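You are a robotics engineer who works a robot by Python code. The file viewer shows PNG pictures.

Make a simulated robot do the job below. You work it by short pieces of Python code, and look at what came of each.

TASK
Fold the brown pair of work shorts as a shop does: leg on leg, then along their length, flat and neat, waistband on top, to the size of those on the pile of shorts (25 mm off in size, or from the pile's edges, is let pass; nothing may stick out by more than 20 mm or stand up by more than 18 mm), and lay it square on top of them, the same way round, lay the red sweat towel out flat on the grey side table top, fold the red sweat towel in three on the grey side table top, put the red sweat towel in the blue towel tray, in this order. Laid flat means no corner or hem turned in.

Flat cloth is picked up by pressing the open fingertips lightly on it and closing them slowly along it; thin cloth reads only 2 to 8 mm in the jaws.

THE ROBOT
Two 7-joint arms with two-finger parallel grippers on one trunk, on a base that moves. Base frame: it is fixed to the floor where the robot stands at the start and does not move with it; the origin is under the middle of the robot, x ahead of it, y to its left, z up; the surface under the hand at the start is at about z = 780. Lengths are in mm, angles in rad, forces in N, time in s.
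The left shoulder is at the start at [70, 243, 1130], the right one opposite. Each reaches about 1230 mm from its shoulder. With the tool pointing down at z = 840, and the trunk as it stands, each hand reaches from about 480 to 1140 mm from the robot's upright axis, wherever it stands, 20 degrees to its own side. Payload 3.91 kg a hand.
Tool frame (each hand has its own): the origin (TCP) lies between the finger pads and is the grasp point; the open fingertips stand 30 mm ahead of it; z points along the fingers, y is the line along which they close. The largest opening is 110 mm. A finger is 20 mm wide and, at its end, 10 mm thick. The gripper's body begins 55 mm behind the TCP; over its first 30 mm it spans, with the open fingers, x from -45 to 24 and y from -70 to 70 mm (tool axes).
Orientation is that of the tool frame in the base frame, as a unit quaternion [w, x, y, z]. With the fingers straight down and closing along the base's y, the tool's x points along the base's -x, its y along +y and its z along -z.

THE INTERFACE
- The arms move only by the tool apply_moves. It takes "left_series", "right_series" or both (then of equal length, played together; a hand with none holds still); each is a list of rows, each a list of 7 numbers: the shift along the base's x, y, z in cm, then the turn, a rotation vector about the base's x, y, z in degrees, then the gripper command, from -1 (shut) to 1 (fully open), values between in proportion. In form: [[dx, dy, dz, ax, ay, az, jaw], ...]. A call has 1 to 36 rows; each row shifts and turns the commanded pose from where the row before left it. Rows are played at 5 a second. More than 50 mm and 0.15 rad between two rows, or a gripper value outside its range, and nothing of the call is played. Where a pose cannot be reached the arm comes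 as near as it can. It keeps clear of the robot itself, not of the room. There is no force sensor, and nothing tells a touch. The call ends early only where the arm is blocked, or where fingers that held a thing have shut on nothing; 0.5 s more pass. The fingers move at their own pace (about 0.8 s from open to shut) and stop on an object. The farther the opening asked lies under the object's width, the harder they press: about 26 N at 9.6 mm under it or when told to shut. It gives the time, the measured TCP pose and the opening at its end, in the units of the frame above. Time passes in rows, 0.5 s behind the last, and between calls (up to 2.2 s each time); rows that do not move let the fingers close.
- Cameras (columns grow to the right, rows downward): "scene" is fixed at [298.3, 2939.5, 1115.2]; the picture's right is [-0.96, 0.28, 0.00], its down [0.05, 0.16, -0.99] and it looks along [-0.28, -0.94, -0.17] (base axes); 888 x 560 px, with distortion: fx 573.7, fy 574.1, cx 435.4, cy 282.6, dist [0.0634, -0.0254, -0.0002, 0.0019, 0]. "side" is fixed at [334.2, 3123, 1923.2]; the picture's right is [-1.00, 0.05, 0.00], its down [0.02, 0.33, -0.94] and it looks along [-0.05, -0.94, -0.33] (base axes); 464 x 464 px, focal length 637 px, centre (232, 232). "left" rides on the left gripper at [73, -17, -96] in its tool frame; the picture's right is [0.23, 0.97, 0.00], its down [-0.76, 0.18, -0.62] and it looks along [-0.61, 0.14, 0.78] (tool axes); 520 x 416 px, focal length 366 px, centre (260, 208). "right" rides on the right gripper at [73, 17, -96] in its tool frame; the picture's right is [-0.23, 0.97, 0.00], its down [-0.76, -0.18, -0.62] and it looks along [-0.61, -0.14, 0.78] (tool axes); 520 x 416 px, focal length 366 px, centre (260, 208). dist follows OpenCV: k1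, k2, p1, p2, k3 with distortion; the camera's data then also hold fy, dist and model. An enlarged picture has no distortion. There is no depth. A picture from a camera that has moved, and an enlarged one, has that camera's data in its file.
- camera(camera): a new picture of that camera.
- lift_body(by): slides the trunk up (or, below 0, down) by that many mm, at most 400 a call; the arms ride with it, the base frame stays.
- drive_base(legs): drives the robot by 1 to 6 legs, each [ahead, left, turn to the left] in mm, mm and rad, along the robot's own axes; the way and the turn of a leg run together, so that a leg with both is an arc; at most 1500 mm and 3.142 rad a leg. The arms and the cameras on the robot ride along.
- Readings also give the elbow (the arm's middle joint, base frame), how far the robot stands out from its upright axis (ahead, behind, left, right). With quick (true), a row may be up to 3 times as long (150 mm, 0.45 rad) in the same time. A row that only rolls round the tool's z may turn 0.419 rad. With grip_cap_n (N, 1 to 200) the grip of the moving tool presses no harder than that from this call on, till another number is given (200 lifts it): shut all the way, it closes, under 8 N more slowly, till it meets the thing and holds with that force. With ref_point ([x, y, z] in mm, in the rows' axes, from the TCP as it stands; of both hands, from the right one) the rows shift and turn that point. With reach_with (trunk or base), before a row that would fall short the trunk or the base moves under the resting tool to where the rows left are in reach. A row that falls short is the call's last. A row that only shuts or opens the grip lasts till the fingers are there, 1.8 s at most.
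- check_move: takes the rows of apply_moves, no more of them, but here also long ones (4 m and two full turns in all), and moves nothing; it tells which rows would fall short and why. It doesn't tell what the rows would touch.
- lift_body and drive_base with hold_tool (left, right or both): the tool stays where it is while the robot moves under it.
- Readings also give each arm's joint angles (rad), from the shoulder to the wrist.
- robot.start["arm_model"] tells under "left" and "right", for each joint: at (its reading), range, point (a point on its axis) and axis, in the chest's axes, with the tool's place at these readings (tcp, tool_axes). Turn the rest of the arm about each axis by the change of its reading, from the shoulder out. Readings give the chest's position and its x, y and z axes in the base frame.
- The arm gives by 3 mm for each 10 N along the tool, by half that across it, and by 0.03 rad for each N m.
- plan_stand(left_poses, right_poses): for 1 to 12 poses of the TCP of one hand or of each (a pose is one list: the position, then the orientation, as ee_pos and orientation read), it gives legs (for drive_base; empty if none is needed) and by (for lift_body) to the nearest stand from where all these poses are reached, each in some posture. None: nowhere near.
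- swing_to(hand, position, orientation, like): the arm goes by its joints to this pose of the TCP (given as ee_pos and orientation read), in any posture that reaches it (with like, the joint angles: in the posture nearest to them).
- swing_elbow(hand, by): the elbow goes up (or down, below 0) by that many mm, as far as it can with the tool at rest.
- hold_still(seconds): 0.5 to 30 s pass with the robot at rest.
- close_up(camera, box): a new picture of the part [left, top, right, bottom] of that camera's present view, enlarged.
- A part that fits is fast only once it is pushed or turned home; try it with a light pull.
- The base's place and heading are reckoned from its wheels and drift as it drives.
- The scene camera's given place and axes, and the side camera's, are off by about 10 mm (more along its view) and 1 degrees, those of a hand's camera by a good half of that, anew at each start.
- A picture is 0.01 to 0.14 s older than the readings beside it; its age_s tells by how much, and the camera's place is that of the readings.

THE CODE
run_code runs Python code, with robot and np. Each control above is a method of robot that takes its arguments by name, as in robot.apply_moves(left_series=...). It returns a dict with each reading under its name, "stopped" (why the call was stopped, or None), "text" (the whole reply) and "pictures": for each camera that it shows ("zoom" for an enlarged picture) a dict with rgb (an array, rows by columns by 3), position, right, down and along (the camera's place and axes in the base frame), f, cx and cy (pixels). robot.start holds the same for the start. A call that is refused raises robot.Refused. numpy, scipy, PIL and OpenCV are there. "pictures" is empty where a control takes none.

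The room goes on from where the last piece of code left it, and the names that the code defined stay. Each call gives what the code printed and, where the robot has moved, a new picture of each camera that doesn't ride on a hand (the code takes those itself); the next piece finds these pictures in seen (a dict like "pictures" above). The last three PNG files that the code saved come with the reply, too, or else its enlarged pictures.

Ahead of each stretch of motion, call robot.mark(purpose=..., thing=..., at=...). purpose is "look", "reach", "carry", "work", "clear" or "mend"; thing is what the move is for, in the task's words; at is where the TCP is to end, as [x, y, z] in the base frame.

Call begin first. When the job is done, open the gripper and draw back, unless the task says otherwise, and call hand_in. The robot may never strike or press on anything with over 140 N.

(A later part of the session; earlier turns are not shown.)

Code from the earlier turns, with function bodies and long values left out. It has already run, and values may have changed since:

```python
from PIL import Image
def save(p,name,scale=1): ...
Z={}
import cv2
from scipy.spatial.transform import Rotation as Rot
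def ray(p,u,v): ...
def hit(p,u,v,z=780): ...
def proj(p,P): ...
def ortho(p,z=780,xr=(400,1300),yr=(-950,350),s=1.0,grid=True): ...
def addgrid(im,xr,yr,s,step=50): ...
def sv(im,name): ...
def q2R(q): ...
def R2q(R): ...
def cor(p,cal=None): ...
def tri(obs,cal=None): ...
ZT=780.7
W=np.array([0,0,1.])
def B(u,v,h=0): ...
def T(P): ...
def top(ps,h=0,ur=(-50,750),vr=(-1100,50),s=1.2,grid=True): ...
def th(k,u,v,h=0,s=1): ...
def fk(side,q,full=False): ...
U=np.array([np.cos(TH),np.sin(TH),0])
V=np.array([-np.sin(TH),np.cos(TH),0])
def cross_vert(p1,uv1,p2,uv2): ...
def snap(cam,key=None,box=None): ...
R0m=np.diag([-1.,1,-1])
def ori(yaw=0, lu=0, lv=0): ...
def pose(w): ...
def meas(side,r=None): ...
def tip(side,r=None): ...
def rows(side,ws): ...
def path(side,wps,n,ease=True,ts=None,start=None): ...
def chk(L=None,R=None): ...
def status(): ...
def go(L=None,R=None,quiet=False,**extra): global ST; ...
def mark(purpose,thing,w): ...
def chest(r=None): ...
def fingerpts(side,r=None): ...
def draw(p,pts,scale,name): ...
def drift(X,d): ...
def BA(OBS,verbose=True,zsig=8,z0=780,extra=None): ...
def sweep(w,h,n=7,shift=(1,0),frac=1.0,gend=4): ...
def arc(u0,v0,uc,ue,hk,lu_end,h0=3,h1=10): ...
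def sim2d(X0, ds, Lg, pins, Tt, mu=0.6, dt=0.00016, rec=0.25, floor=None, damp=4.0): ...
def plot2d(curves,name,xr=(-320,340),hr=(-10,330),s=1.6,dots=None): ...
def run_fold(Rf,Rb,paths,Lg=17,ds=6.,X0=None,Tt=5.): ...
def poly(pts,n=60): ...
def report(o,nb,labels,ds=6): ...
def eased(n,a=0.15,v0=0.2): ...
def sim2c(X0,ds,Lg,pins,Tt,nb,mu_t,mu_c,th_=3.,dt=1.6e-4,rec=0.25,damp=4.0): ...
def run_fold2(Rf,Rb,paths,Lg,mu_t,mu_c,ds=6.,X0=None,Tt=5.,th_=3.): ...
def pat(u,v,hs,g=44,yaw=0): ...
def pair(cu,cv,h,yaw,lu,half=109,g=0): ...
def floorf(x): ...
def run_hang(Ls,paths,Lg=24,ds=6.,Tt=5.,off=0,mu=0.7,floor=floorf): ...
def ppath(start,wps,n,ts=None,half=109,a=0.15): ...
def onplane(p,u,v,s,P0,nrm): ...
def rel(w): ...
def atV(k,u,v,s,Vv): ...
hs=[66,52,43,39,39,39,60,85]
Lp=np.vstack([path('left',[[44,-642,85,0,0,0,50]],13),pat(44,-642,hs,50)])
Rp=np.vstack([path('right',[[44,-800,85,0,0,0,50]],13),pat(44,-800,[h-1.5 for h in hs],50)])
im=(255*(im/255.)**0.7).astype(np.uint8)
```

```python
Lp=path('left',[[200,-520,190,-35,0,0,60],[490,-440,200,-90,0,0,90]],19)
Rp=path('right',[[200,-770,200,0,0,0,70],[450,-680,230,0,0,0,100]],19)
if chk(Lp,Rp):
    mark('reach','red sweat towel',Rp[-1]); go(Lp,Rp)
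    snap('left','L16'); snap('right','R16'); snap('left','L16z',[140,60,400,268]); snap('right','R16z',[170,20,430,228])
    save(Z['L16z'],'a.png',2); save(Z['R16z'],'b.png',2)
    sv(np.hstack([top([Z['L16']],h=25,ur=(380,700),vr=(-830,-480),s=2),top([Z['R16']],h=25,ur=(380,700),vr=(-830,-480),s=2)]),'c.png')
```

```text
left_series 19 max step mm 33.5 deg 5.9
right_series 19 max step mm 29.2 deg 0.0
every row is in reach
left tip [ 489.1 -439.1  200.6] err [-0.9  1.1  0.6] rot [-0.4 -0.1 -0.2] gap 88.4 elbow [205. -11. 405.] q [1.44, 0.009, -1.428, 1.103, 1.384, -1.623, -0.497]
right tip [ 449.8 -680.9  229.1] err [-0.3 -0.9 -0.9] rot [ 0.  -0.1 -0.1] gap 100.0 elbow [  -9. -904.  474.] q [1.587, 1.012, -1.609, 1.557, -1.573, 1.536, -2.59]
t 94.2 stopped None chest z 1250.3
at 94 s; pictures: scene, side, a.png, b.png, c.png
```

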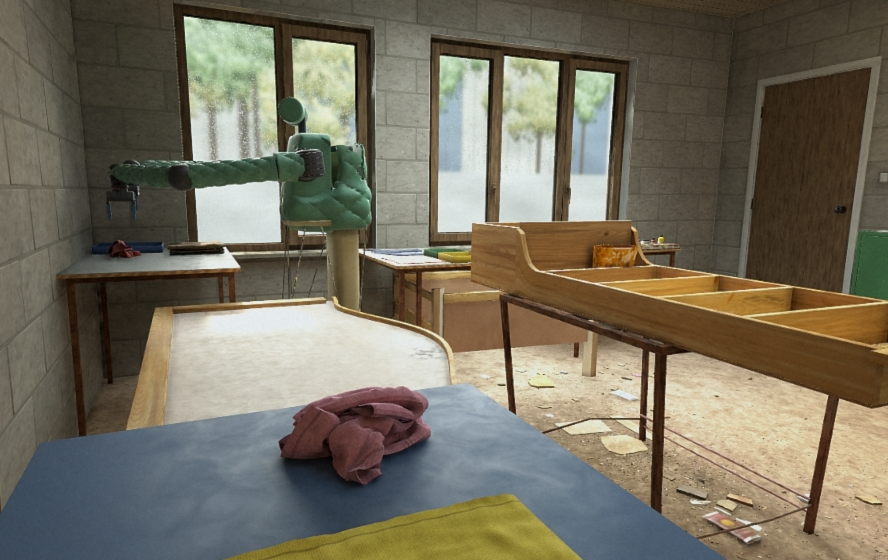

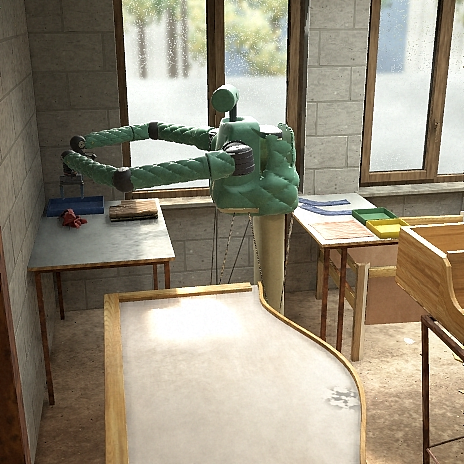

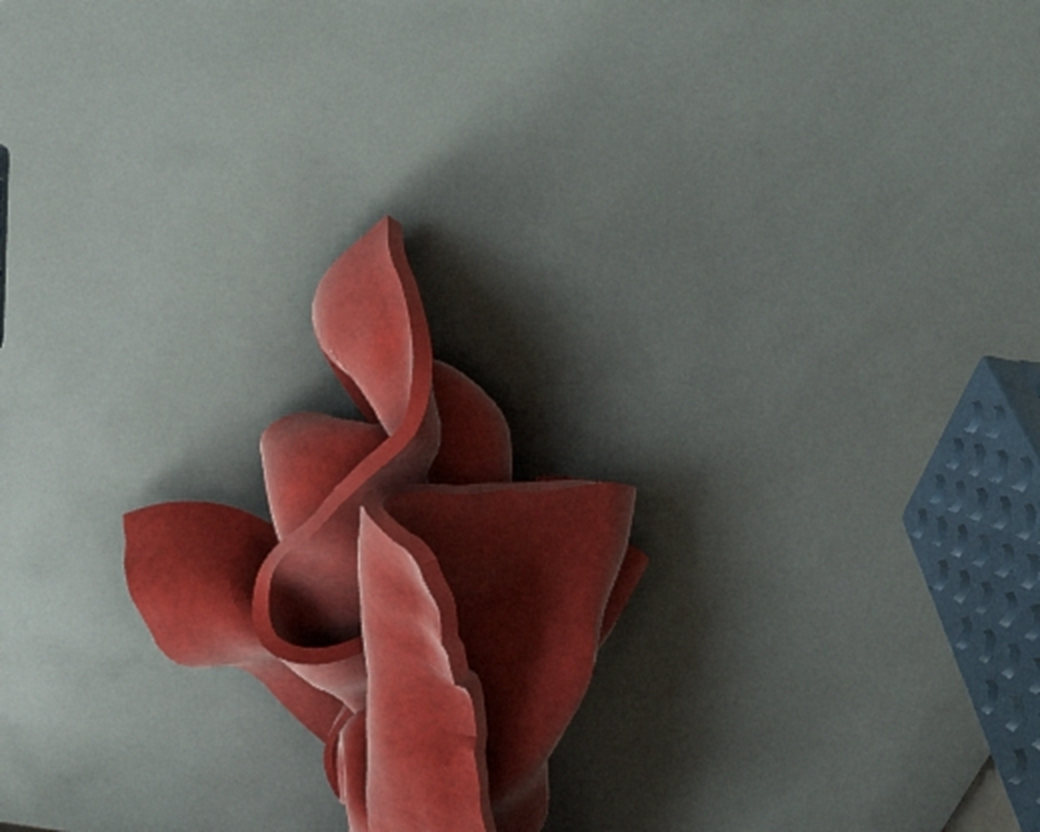

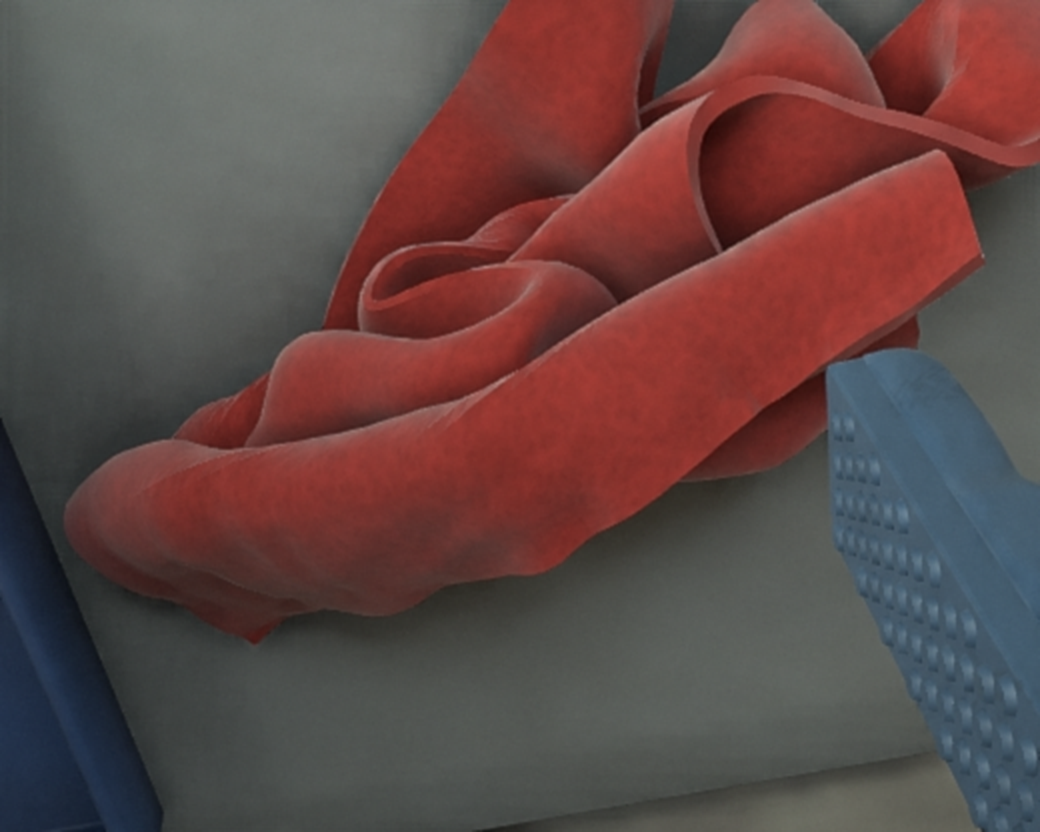

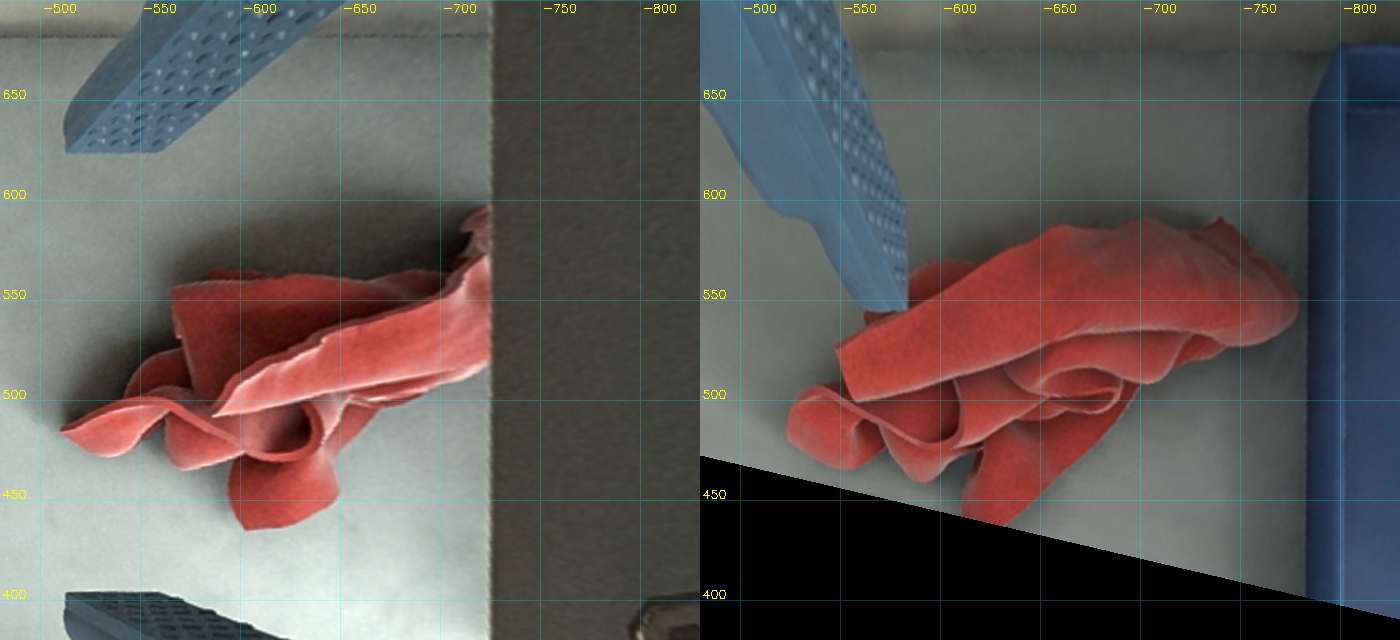

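```python
def t3(*obs): return T(tri([(Z[k],u/s,v/s) for k,s,u,v in obs])).round(1)
print('C2',t3(('L16z',2,393,219),('s20',2,542,742),('c30',1.3,627,570)))
print('b bend',t3(('L16z',2,315,305),('s20',2,620,725),('c30',1.3,706,575)))
print('a top',t3(('L16z',2,420,395),('s20',2,478,560),('c30',1.3,573,415)))
print('a loop',t3(('L16z',2,260,600),('s20',2,615,450),('c30',1.3,716,380)))
print('C1',t3(('R16z',2,254,644),('s20',2,33,472),('c30',1.3,173,503)))
print('P',t3(('L16z',2,363,508),('R16z',2,940,150),('s20',2,510,475)))
print('Q',t3(('L16z',2,635,490),('s20',2,205,655),('c30',1.3,310,520)))
print('C3?',t3(('L16z',2,124,515),('s20',2,812,595),('c30',1.3,905,528)))
print('fold',t3(('L16z',2,262,437),('s20',2,660,655),('c30',1.3,752,550)))
snap('right','R16y',[330,20,520,172]); save(Z['R16y'],'a.png',2)
```

```text
C2 [ 486.2 -518.2    8. ]
b bend [ 471.7 -546.5    2.4]
a top [ 497.7 -541.    43.1]
a loop [ 471.  -605.3   45.1]
C1 [ 605.9 -745.9    4.4]
P [ 490.2 -566.6   52.8]
Q [ 558.5 -572.2   16.1]
C3? [ 432.1 -617.7    5.4]
fold [ 464.3 -585.8    4.4]
at 94 s; pictures: a.png
```

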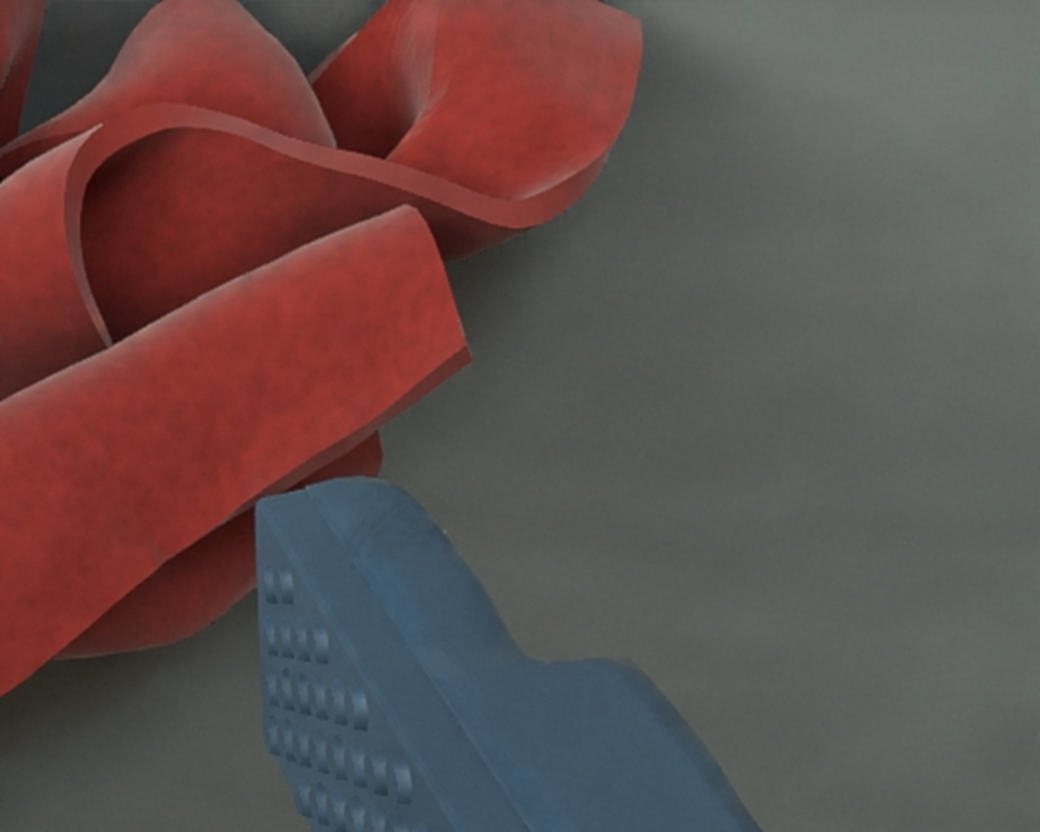

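```python
def epi(k1,s1,u,v,others,hs=np.arange(40,90,5.)):
    p=cor(Z[k1]); pts=[hit(p,u/s1,v/s1,ZT+h) for h in hs]
    for h,X in zip(hs,pts): print(h,T(X).round(1),[(proj(cor(Z[k]),X)[0]*s).round().tolist() for k,s in others])
epi('R16y',2,469,354,[('L16z',2),('s20',2),('c30',1.3)],np.arange(55,80,4.))
print(); epi('R16z',2,760,412,[('L16z',2),('s20',2),('c30',1.3)],np.arange(60,90,5.))
print(); epi('R16z',2,545,572,[('s20',2),('c30',1.3)],np.arange(60,90,5.))
print(); epi('R16z',2,750,222,[('L16z',2),('s20',2),('c30',1.3)],np.arange(50,75,5.))
```

```text
55.0 [ 512.7 -558.    55. ] [[468.0, 500.0], [405.0, 484.0], [504.0, 364.0]]
59.0 [ 510.9 -559.4   59. ] [[459.0, 514.0], [412.0, 464.0], [512.0, 346.0]]
63.0 [ 509.  -560.7   63. ] [[449.0, 528.0], [420.0, 444.0], [520.0, 329.0]]
67.0 [ 507.2 -562.1   67. ] [[439.0, 542.0], [427.0, 424.0], [528.0, 312.0]]
71.0 [ 505.3 -563.4   71. ] [[429.0, 557.0], [434.0, 403.0], [536.0, 295.0]]
75.0 [ 503.5 -564.8   75. ] [[418.0, 572.0], [442.0, 383.0], [543.0, 278.0]]
79.0 [ 501.7 -566.1   79. ] [[408.0, 587.0], [449.0, 363.0], [551.0, 261.0]]

60.0 [ 534.6 -606.7   60. ] [[512.0, 689.0], [309.0, 401.0], [420.0, 328.0]]
65.0 [ 531.9 -607.6   65. ] [[501.0, 704.0], [320.0, 377.0], [432.0, 307.0]]
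70.0 [ 529.2 -608.5   70. ] [[489.0, 719.0], [331.0, 353.0], [443.0, 286.0]]
75.0 [ 526.5 -609.4   75. ] [[477.0, 735.0], [342.0, 329.0], [454.0, 265.0]]
80.0 [ 523.8 -610.3   80. ] [[464.0, 751.0], [352.0, 305.0], [466.0, 244.0]]
85.0 [ 521.1 -611.2   85. ] [[452.0, 767.0], [363.0, 281.0], [477.0, 223.0]]

60.0 [ 564.7 -659.2   60. ] [[179.0, 338.0], [304.0, 312.0]]
65.0 [ 561.5 -659.3   65. ] [[192.0, 315.0], [317.0, 292.0]]
70.0 [ 558.3 -659.3   70. ] [[205.0, 293.0], [330.0, 271.0]]
75.0 [ 555.1 -659.3   75. ] [[218.0, 270.0], [343.0, 251.0]]
80.0 [ 551.9 -659.3   80. ] [[231.0, 247.0], [357.0, 230.0]]
85.0 [ 548.7 -659.4   85. ] [[244.0, 224.0], [370.0, 210.0]]

50.0 [ 495.7 -604.3   50. ] [[358.0, 627.0], [496.0, 436.0], [601.0, 364.0]]
55.0 [ 493.7 -605.2   55. ] [[348.0, 642.0], [504.0, 413.0], [609.0, 344.0]]
60.0 [ 491.7 -606.1   60. ] [[337.0, 657.0], [511.0, 389.0], [617.0, 323.0]]
65.0 [ 489.7 -607.    65. ] [[327.0, 673.0], [519.0, 365.0], [625.0, 302.0]]
70.0 [ 487.8 -607.9   70. ] [[316.0, 688.0], [526.0, 342.0], [633.0, 281.0]]
at 94 s; pictures: none, as the robot has not moved
```

```python
def nrm(a): a=np.asarray(a,float); return a/np.linalg.norm(a)
def ang(z,y,near=None):
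    z=nrm(z); y=nrm(np.asarray(y,float)-z*(np.asarray(y,float)@z)); M=np.stack([np.cross(y,z),y,z],1)@R0m
    a=Rot.from_matrix(M).as_euler('XYZ',degrees=True); yaw=a[2]
    if near is not None: yaw+=360*round((near-yaw)/360)
    return [yaw,-a[1],a[0]]
TM=np.stack([U,V,W],1)
zK=nrm([-0.345,-0.752,-0.563]); nK=nrm([-0.60,-0.29,0.74]); aK=ang(zK,-nK,-90); print(aK,(TM.T@ori(*aK).as_matrix()).round(2))
pK=np.array([504,-589,59.])
pre=[*(pK-65*zK),*aK,34]; gK=[*pK,*aK,34]
Lp=path('left',[pre],11)
if chk(np.vstack([Lp,[gK]])):
    mark('reach','red sweat towel',gK); go(Lp)
    snap('left','L17'); snap('right','R17'); snap('scene','c31',[80,215,170,272])
    draw(Z['L17'],[B(*pK),B(505,-563,71)],2,'a.png'); save(Z['R17'],'b.png',2); save(Z['c31'],'c.png',1.5)
```

```text
[np.float64(-39.69928147582719), np.float64(-20.166040265951526), np.float64(-53.17889585269728)] [[-0.72  0.6  -0.34]
 [ 0.6   0.28 -0.75]
 [-0.35 -0.75 -0.56]]
left_series 12 max step mm 65.0 deg 8.1
left hand would fall short: row 12 (row 12: the arm is stretched; short by 32.0 mm and 0.0 rad; the last pose is in reach with the trunk moved by -50.0 mm; with reach_with the robot looks for a place from which the rows are in reach)
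at 94 s; pictures: scene, side
```

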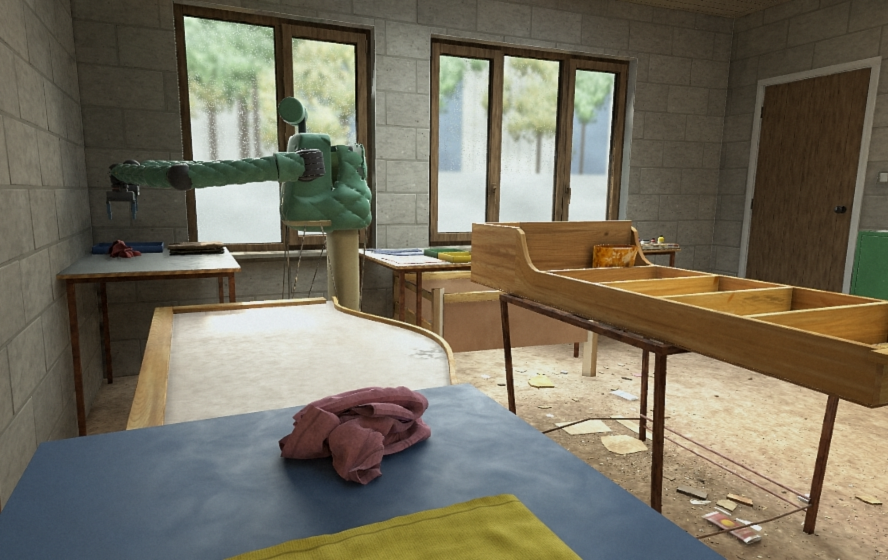

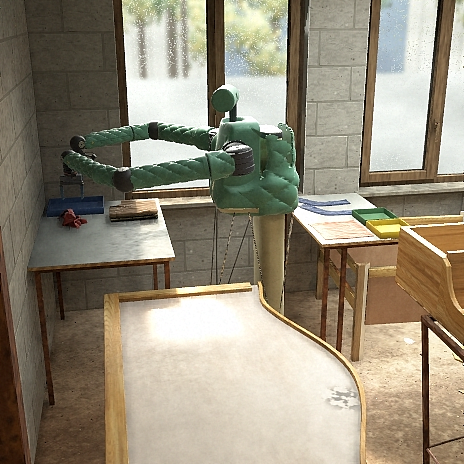

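```python
zK=nrm([-0.16,-0.862,-0.48]); aK=ang(zK,-nK,-90); print(np.round(aK),(TM.T@ori(*aK).as_matrix()).round(2))
pK=np.array([506,-591,60.])
pre=[*(pK-65*zK),*aK,34]; gK=[*pK,*aK,34]
Lp=path('left',[pre],12)
if chk(np.vstack([Lp,[gK]])):
    mark('reach','red sweat towel',gK); go(Lp)
    snap('left','L17'); snap('right','R17'); snap('scene','c31',[80,215,170,272])
    draw(Z['L17'],[B(*pK),B(505,-563,71)],2,'a.png'); save(Z['R17'],'b.png',2); save(Z['c31'],'c.png',1.5)
```

```text
[-38.  -9. -61.] [[-0.78  0.6  -0.16]
 [ 0.41  0.3  -0.86]
 [-0.47 -0.74 -0.48]]
left_series 13 max step mm 65.0 deg 7.9
every row is in reach
left tip [ 515.  -534.6   90. ] err [-1.4  0.3 -1.2] rot [0.  0.2 0. ] gap 35.7 elbow [141. -37. 210.] q [1.033, -0.047, -0.965, 0.853, 1.754, -1.14, -0.265]
right tip [ 450.2 -680.7  228. ] err [ 0.2 -0.7 -2. ] rot [ 0.  -0.1 -0.1] gap 100.0 elbow [  -9. -904.  472.] q [1.587, 1.011, -1.609, 1.555, -1.573, 1.538, -2.59]
t 97.1 stopped None chest z 1248.4
at 97 s; pictures: scene, side, a.png, b.png, c.png
```

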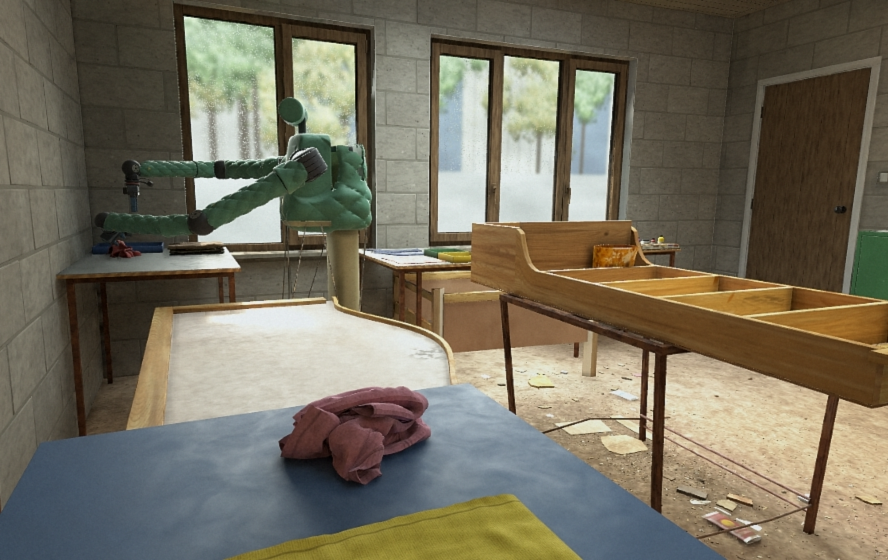

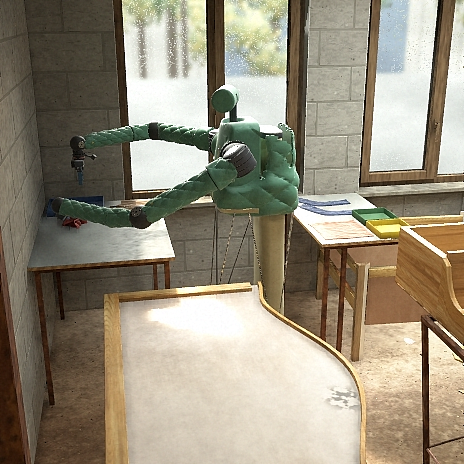

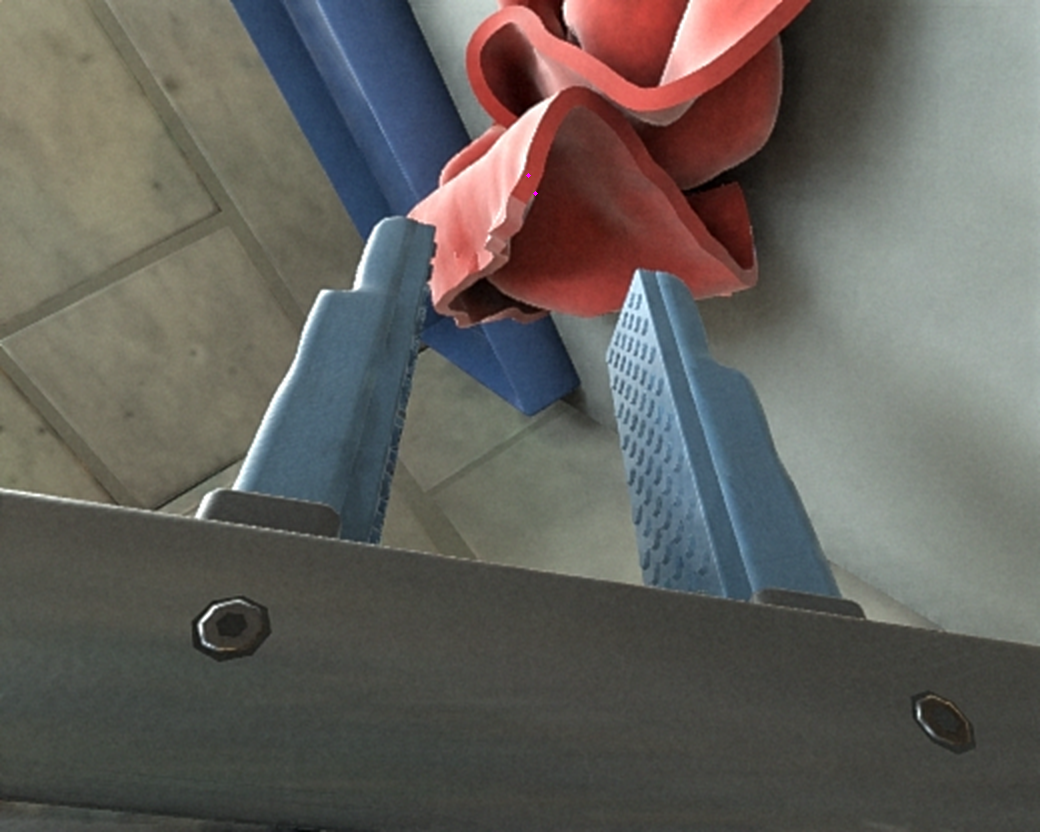

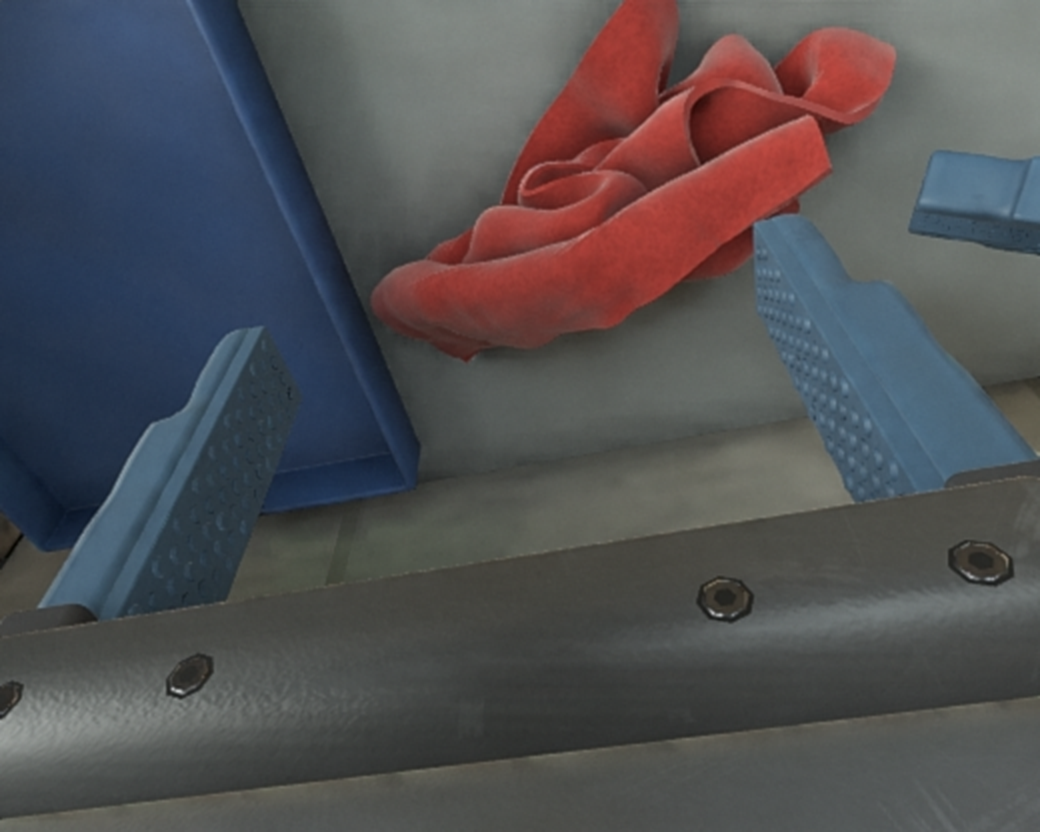

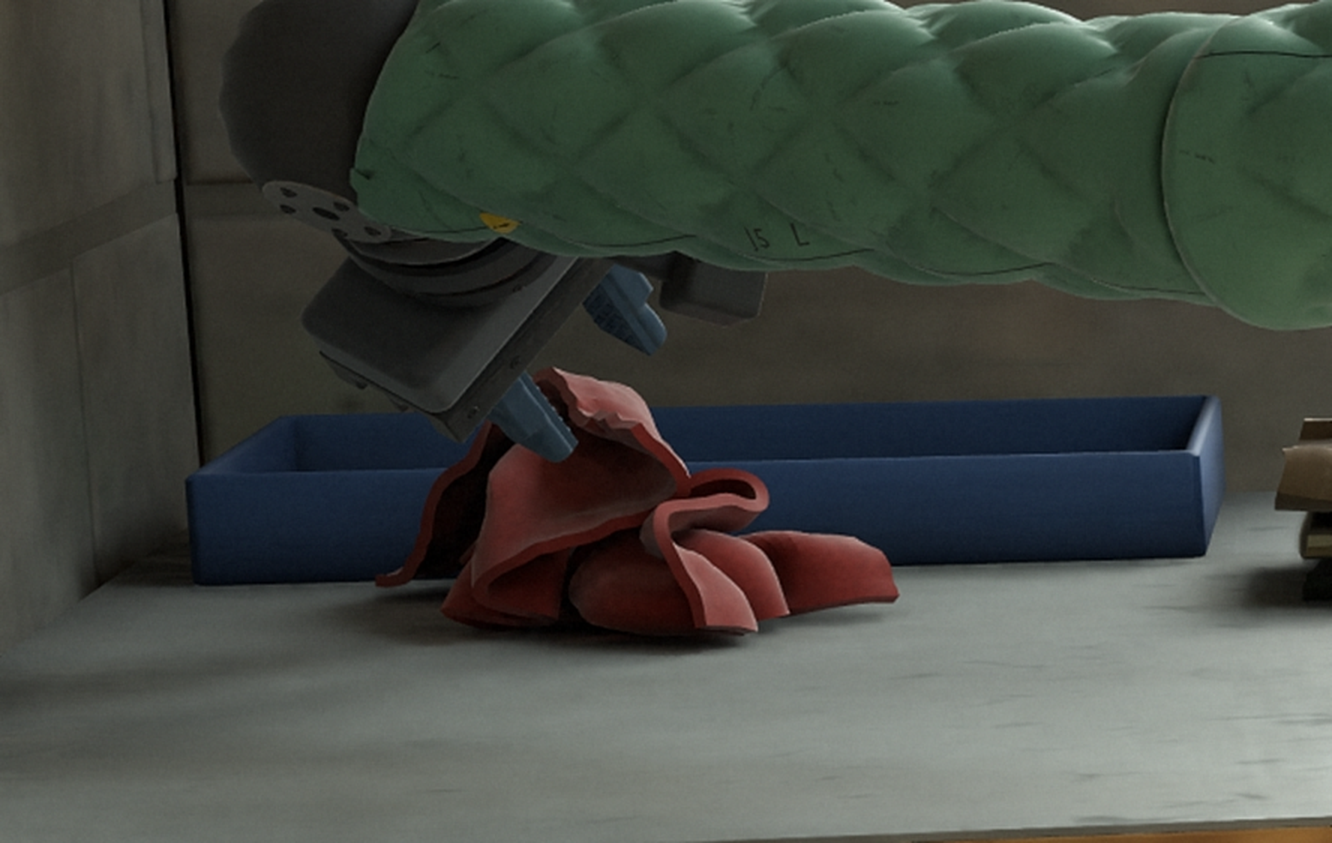

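```python
gK=[*(pK+2*zK),*aK,28]
Lp=np.vstack([path('left',[gK],5),[[*gK[:6],14],[*gK[:6],0],[*gK[:6],0]]])
mark('reach','red sweat towel',gK); go(Lp)
snap('left','L18'); snap('right','R18',[300,0,520,176])
save(Z['L18'],'a.png',2); save(Z['R18'],'b.png',2)
```

```text
left tip [ 504.4 -592.9   58.3] err [-1.3 -0.2 -0.7] rot [-0.1  0.1  0.1] gap 3.1 elbow [135. -93. 216.] q [1.033, -0.154, -0.981, 0.716, 1.756, -1.094, -0.333]
right tip [ 450.3 -680.8  227.9] err [ 0.2 -0.8 -2.1] rot [ 0.  -0.1 -0.1] gap 100.0 elbow [  -8. -903.  472.] q [1.587, 1.009, -1.609, 1.555, -1.573, 1.538, -2.59]
t 99.5 stopped None chest z 1249.0
at 100 s; pictures: scene, side, a.png, b.png
```

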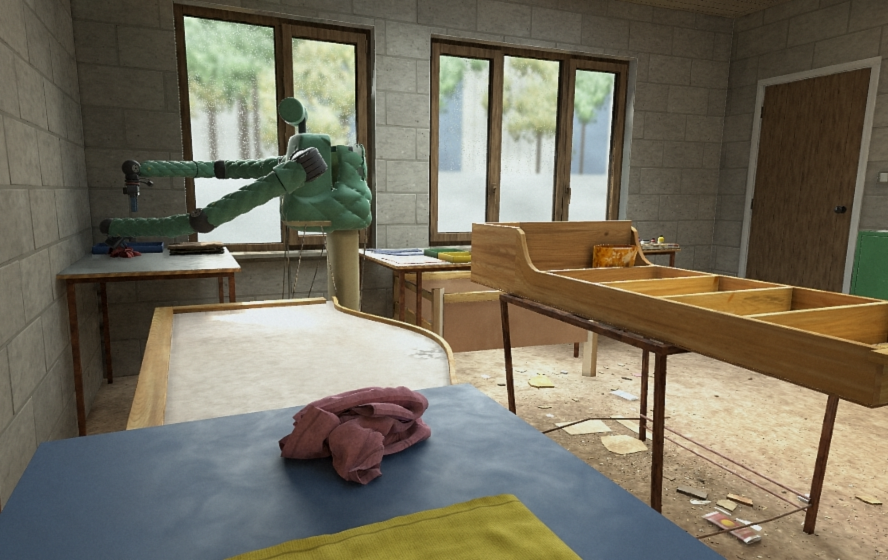

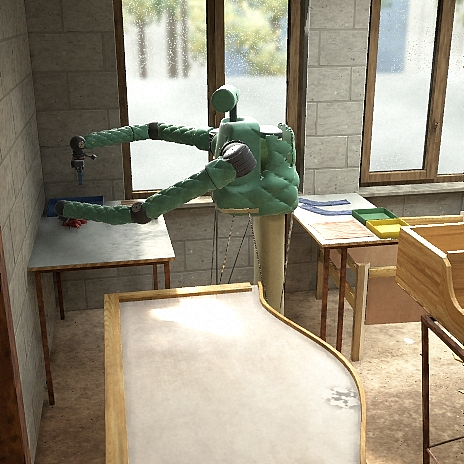

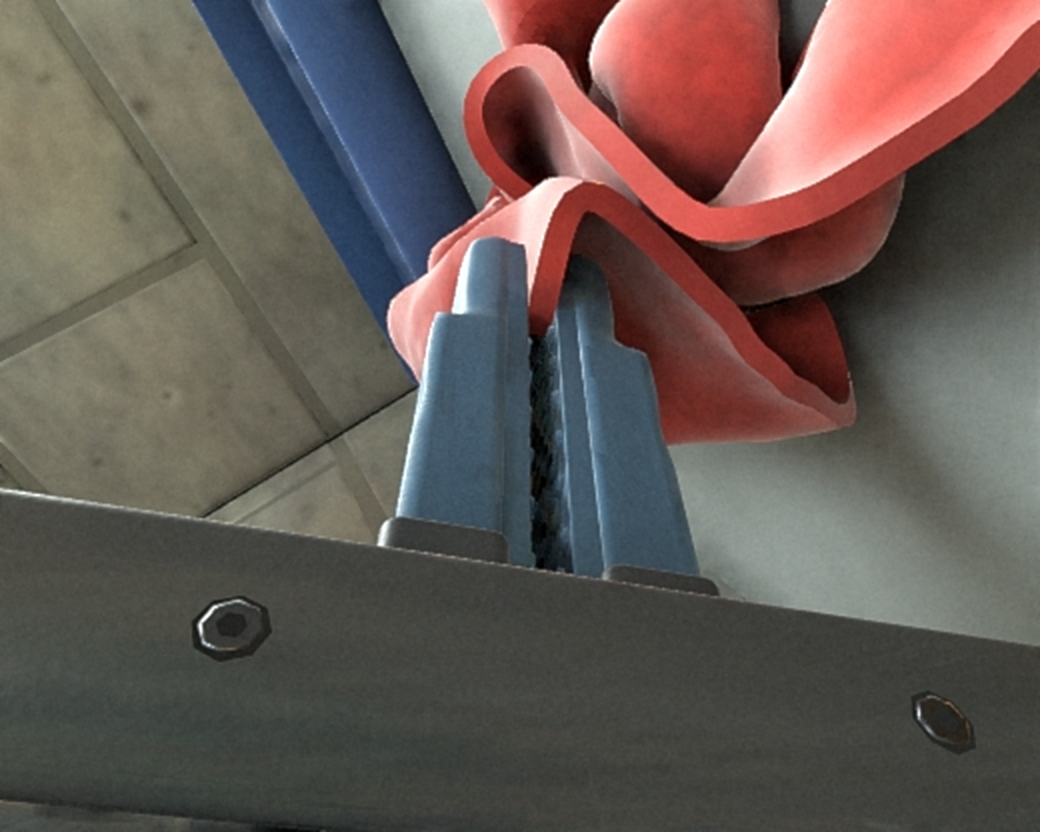

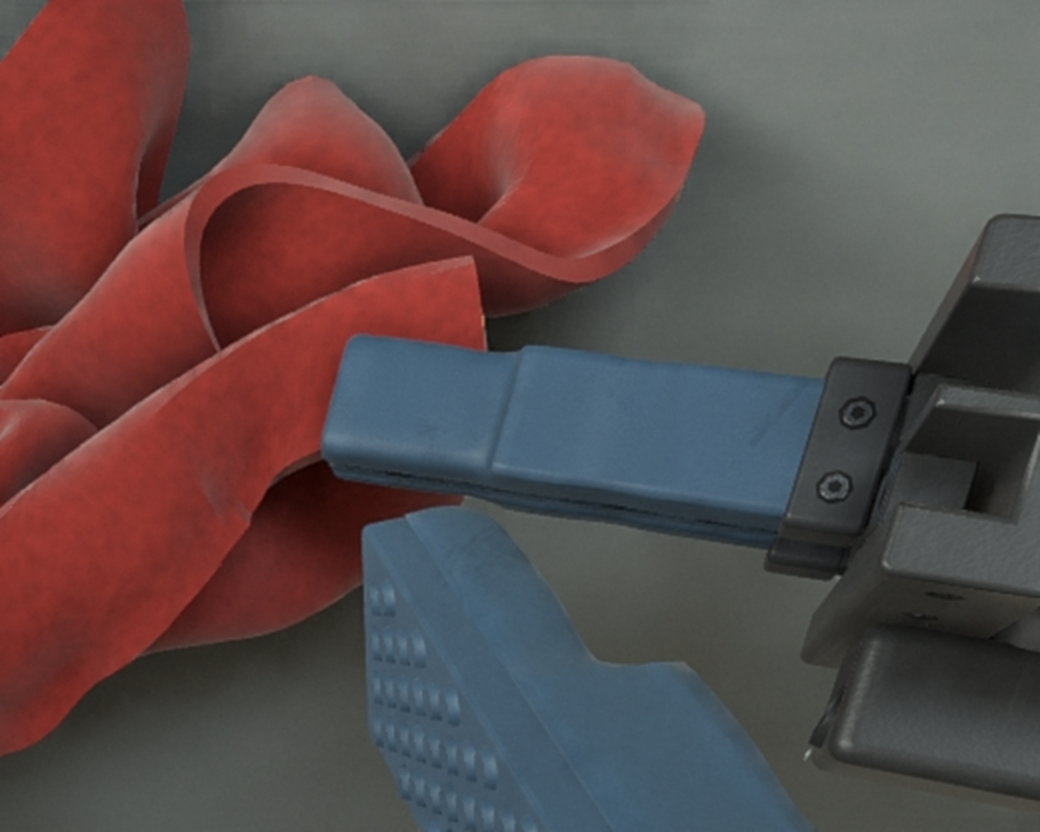

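```python
Lp=path('left',[[490,-520,190,-55,-5,-52,0],[430,-380,400,-80,0,-40,0],[400,-320,520,-90,0,-35,0]],22)
Rp=path('right',[[420,-690,300,-45,0,20,80],[400,-640,340,-90,0,45,70]],22)
if chk(Lp,Rp):
    mark('work','red sweat towel',Lp[-1]); go(Lp,Rp)
    snap('right','R19'); snap('scene','c32',[50,115,290,285]); snap('side','s21',[25,130,175,280])
    save(Z['R19'],'a.png',2); save(Z['c32'],'b.png',1.5); save(Z['s21'],'c.png',2)
```

```text
left_series 22 max step mm 28.0 deg 3.5
right_series 22 max step mm 9.2 deg 5.2
every row is in reach
left tip [ 399.  -320.   520.2] err [-1.1  0.1  0.1] rot [-0.2 -0.   0.1] gap 2.7 elbow [182. 189. 447.] q [1.489, 0.374, -0.984, 1.59, 1.714, -1.545, -0.344]
right tip [ 400.8 -640.8  338.1] err [ 0.8 -0.7 -1.8] rot [-0.3 -0.  -0.1] gap 68.7 elbow [ -85. -950.  468.] q [1.552, 1.176, -1.48, 1.573, -0.859, 1.342, -1.232]
t 104.5 stopped None chest z 1249.4
at 106 s; pictures: scene, side, a.png, b.png, c.png
```

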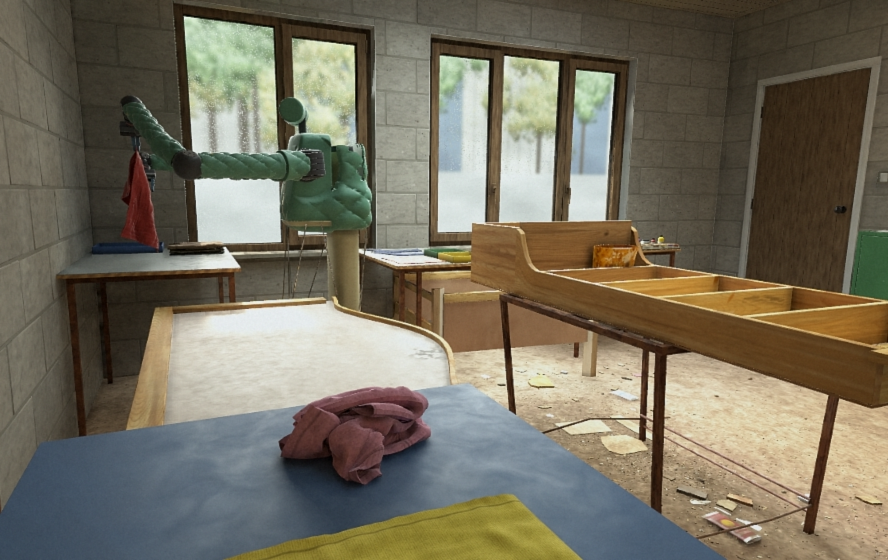

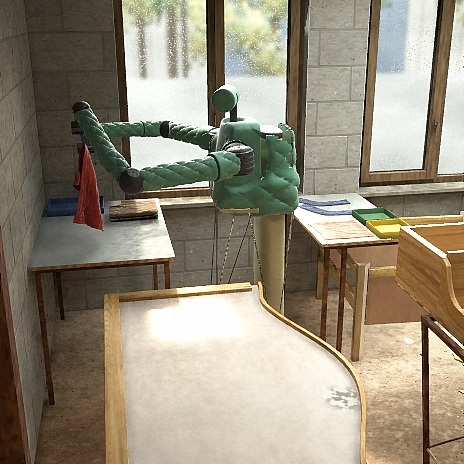

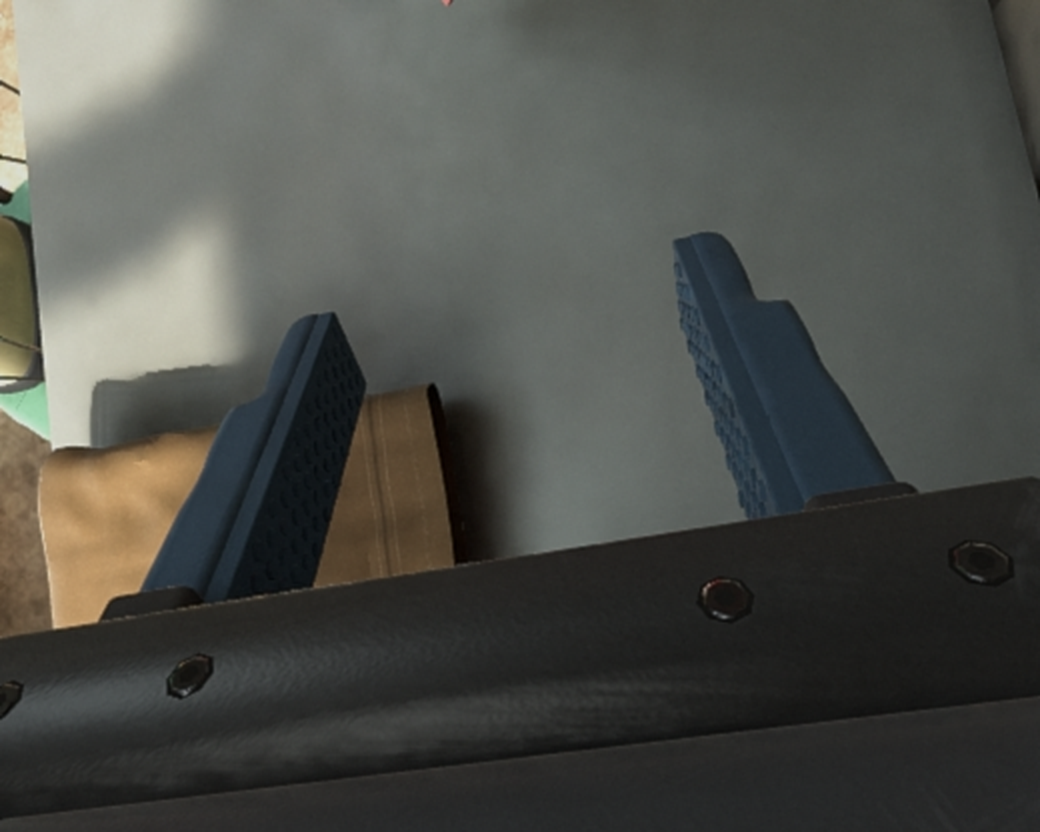

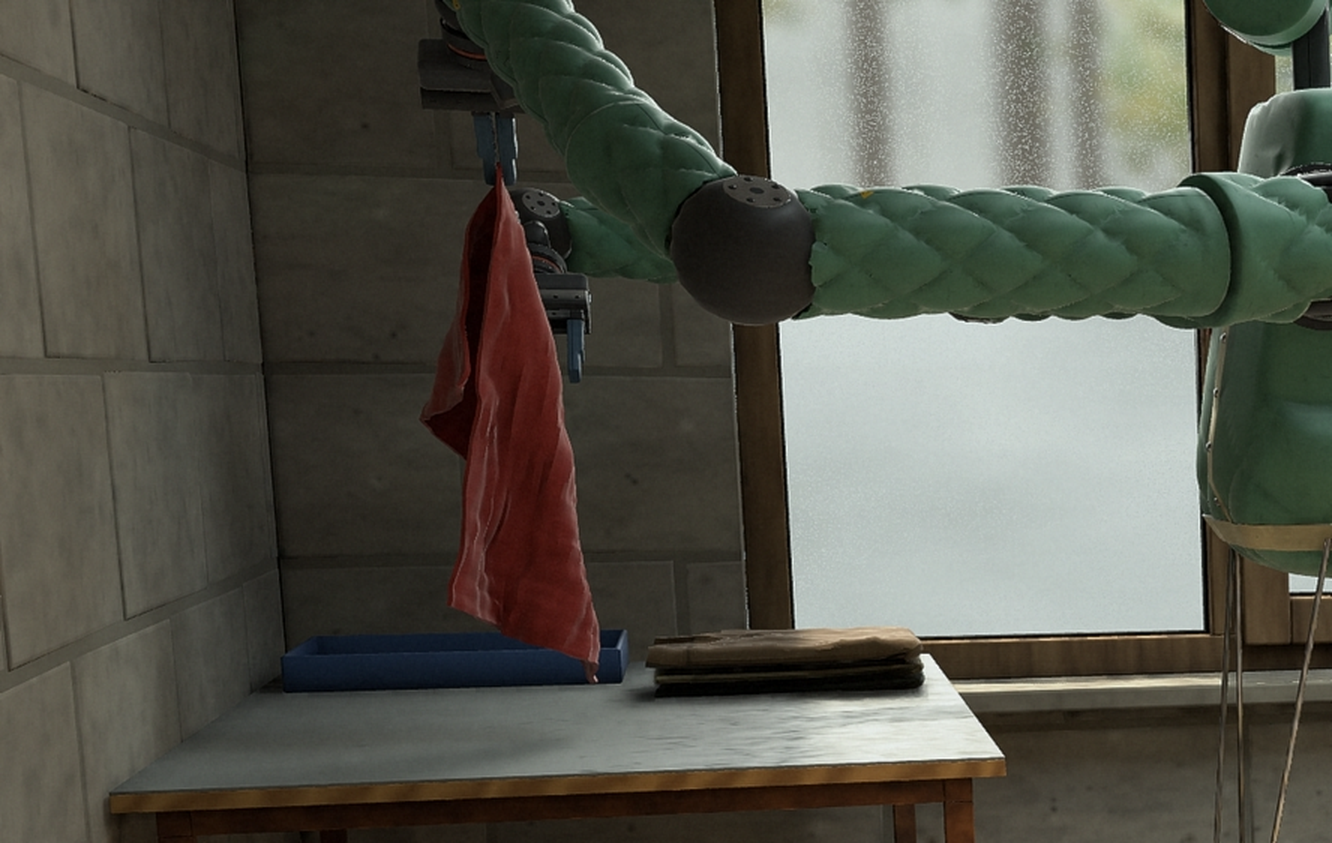

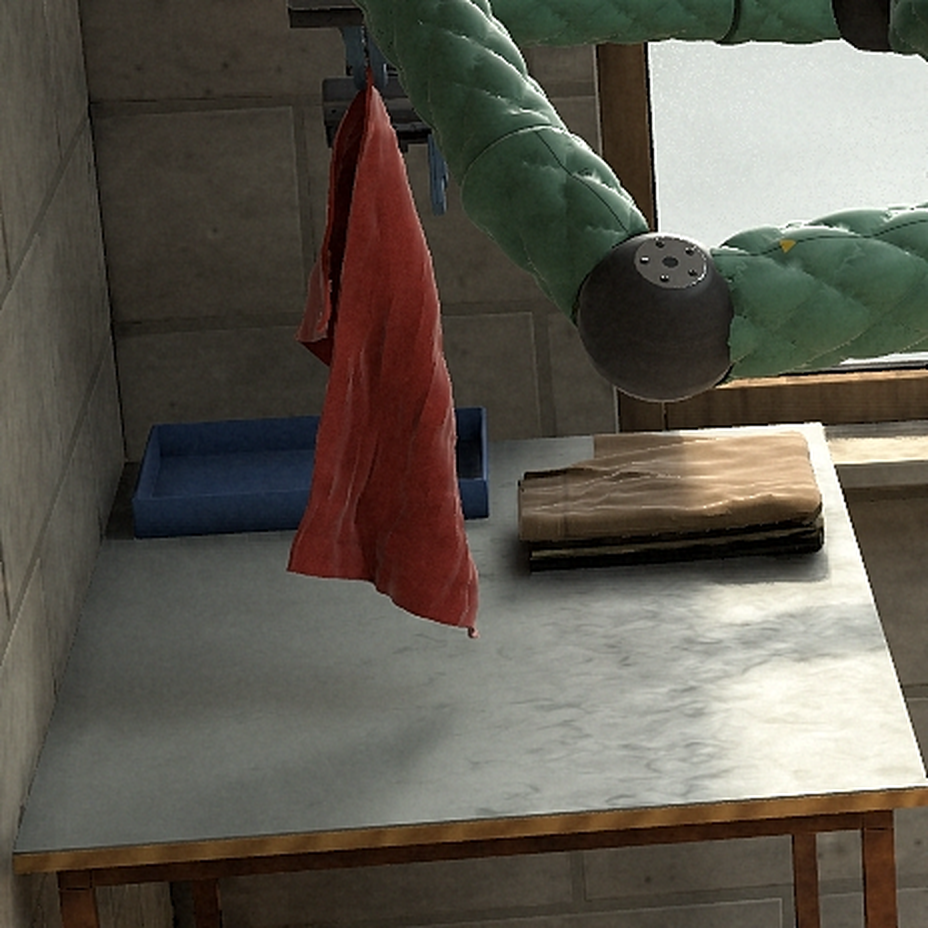

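```python
snap('scene','c33',[100,145,200,225]); snap('side','s22',[55,138,115,198]); snap('left','L19')
def sg(p,name,s,gm=0.7):
    im=np.array(Image.fromarray(p['rgb']).resize((int(p['rgb'].shape[1]*s),int(p['rgb'].shape[0]*s)),Image.LANCZOS)); sv((255*(im/255.)**gm).astype(np.uint8),name)
sg(Z['c33'],'a.png',1.5); sg(Z['s22'],'b.png',2); sg(Z['L19'],'c.png',2,0.9)
```

```text
at 110 s; pictures: a.png, b.png, c.png
```

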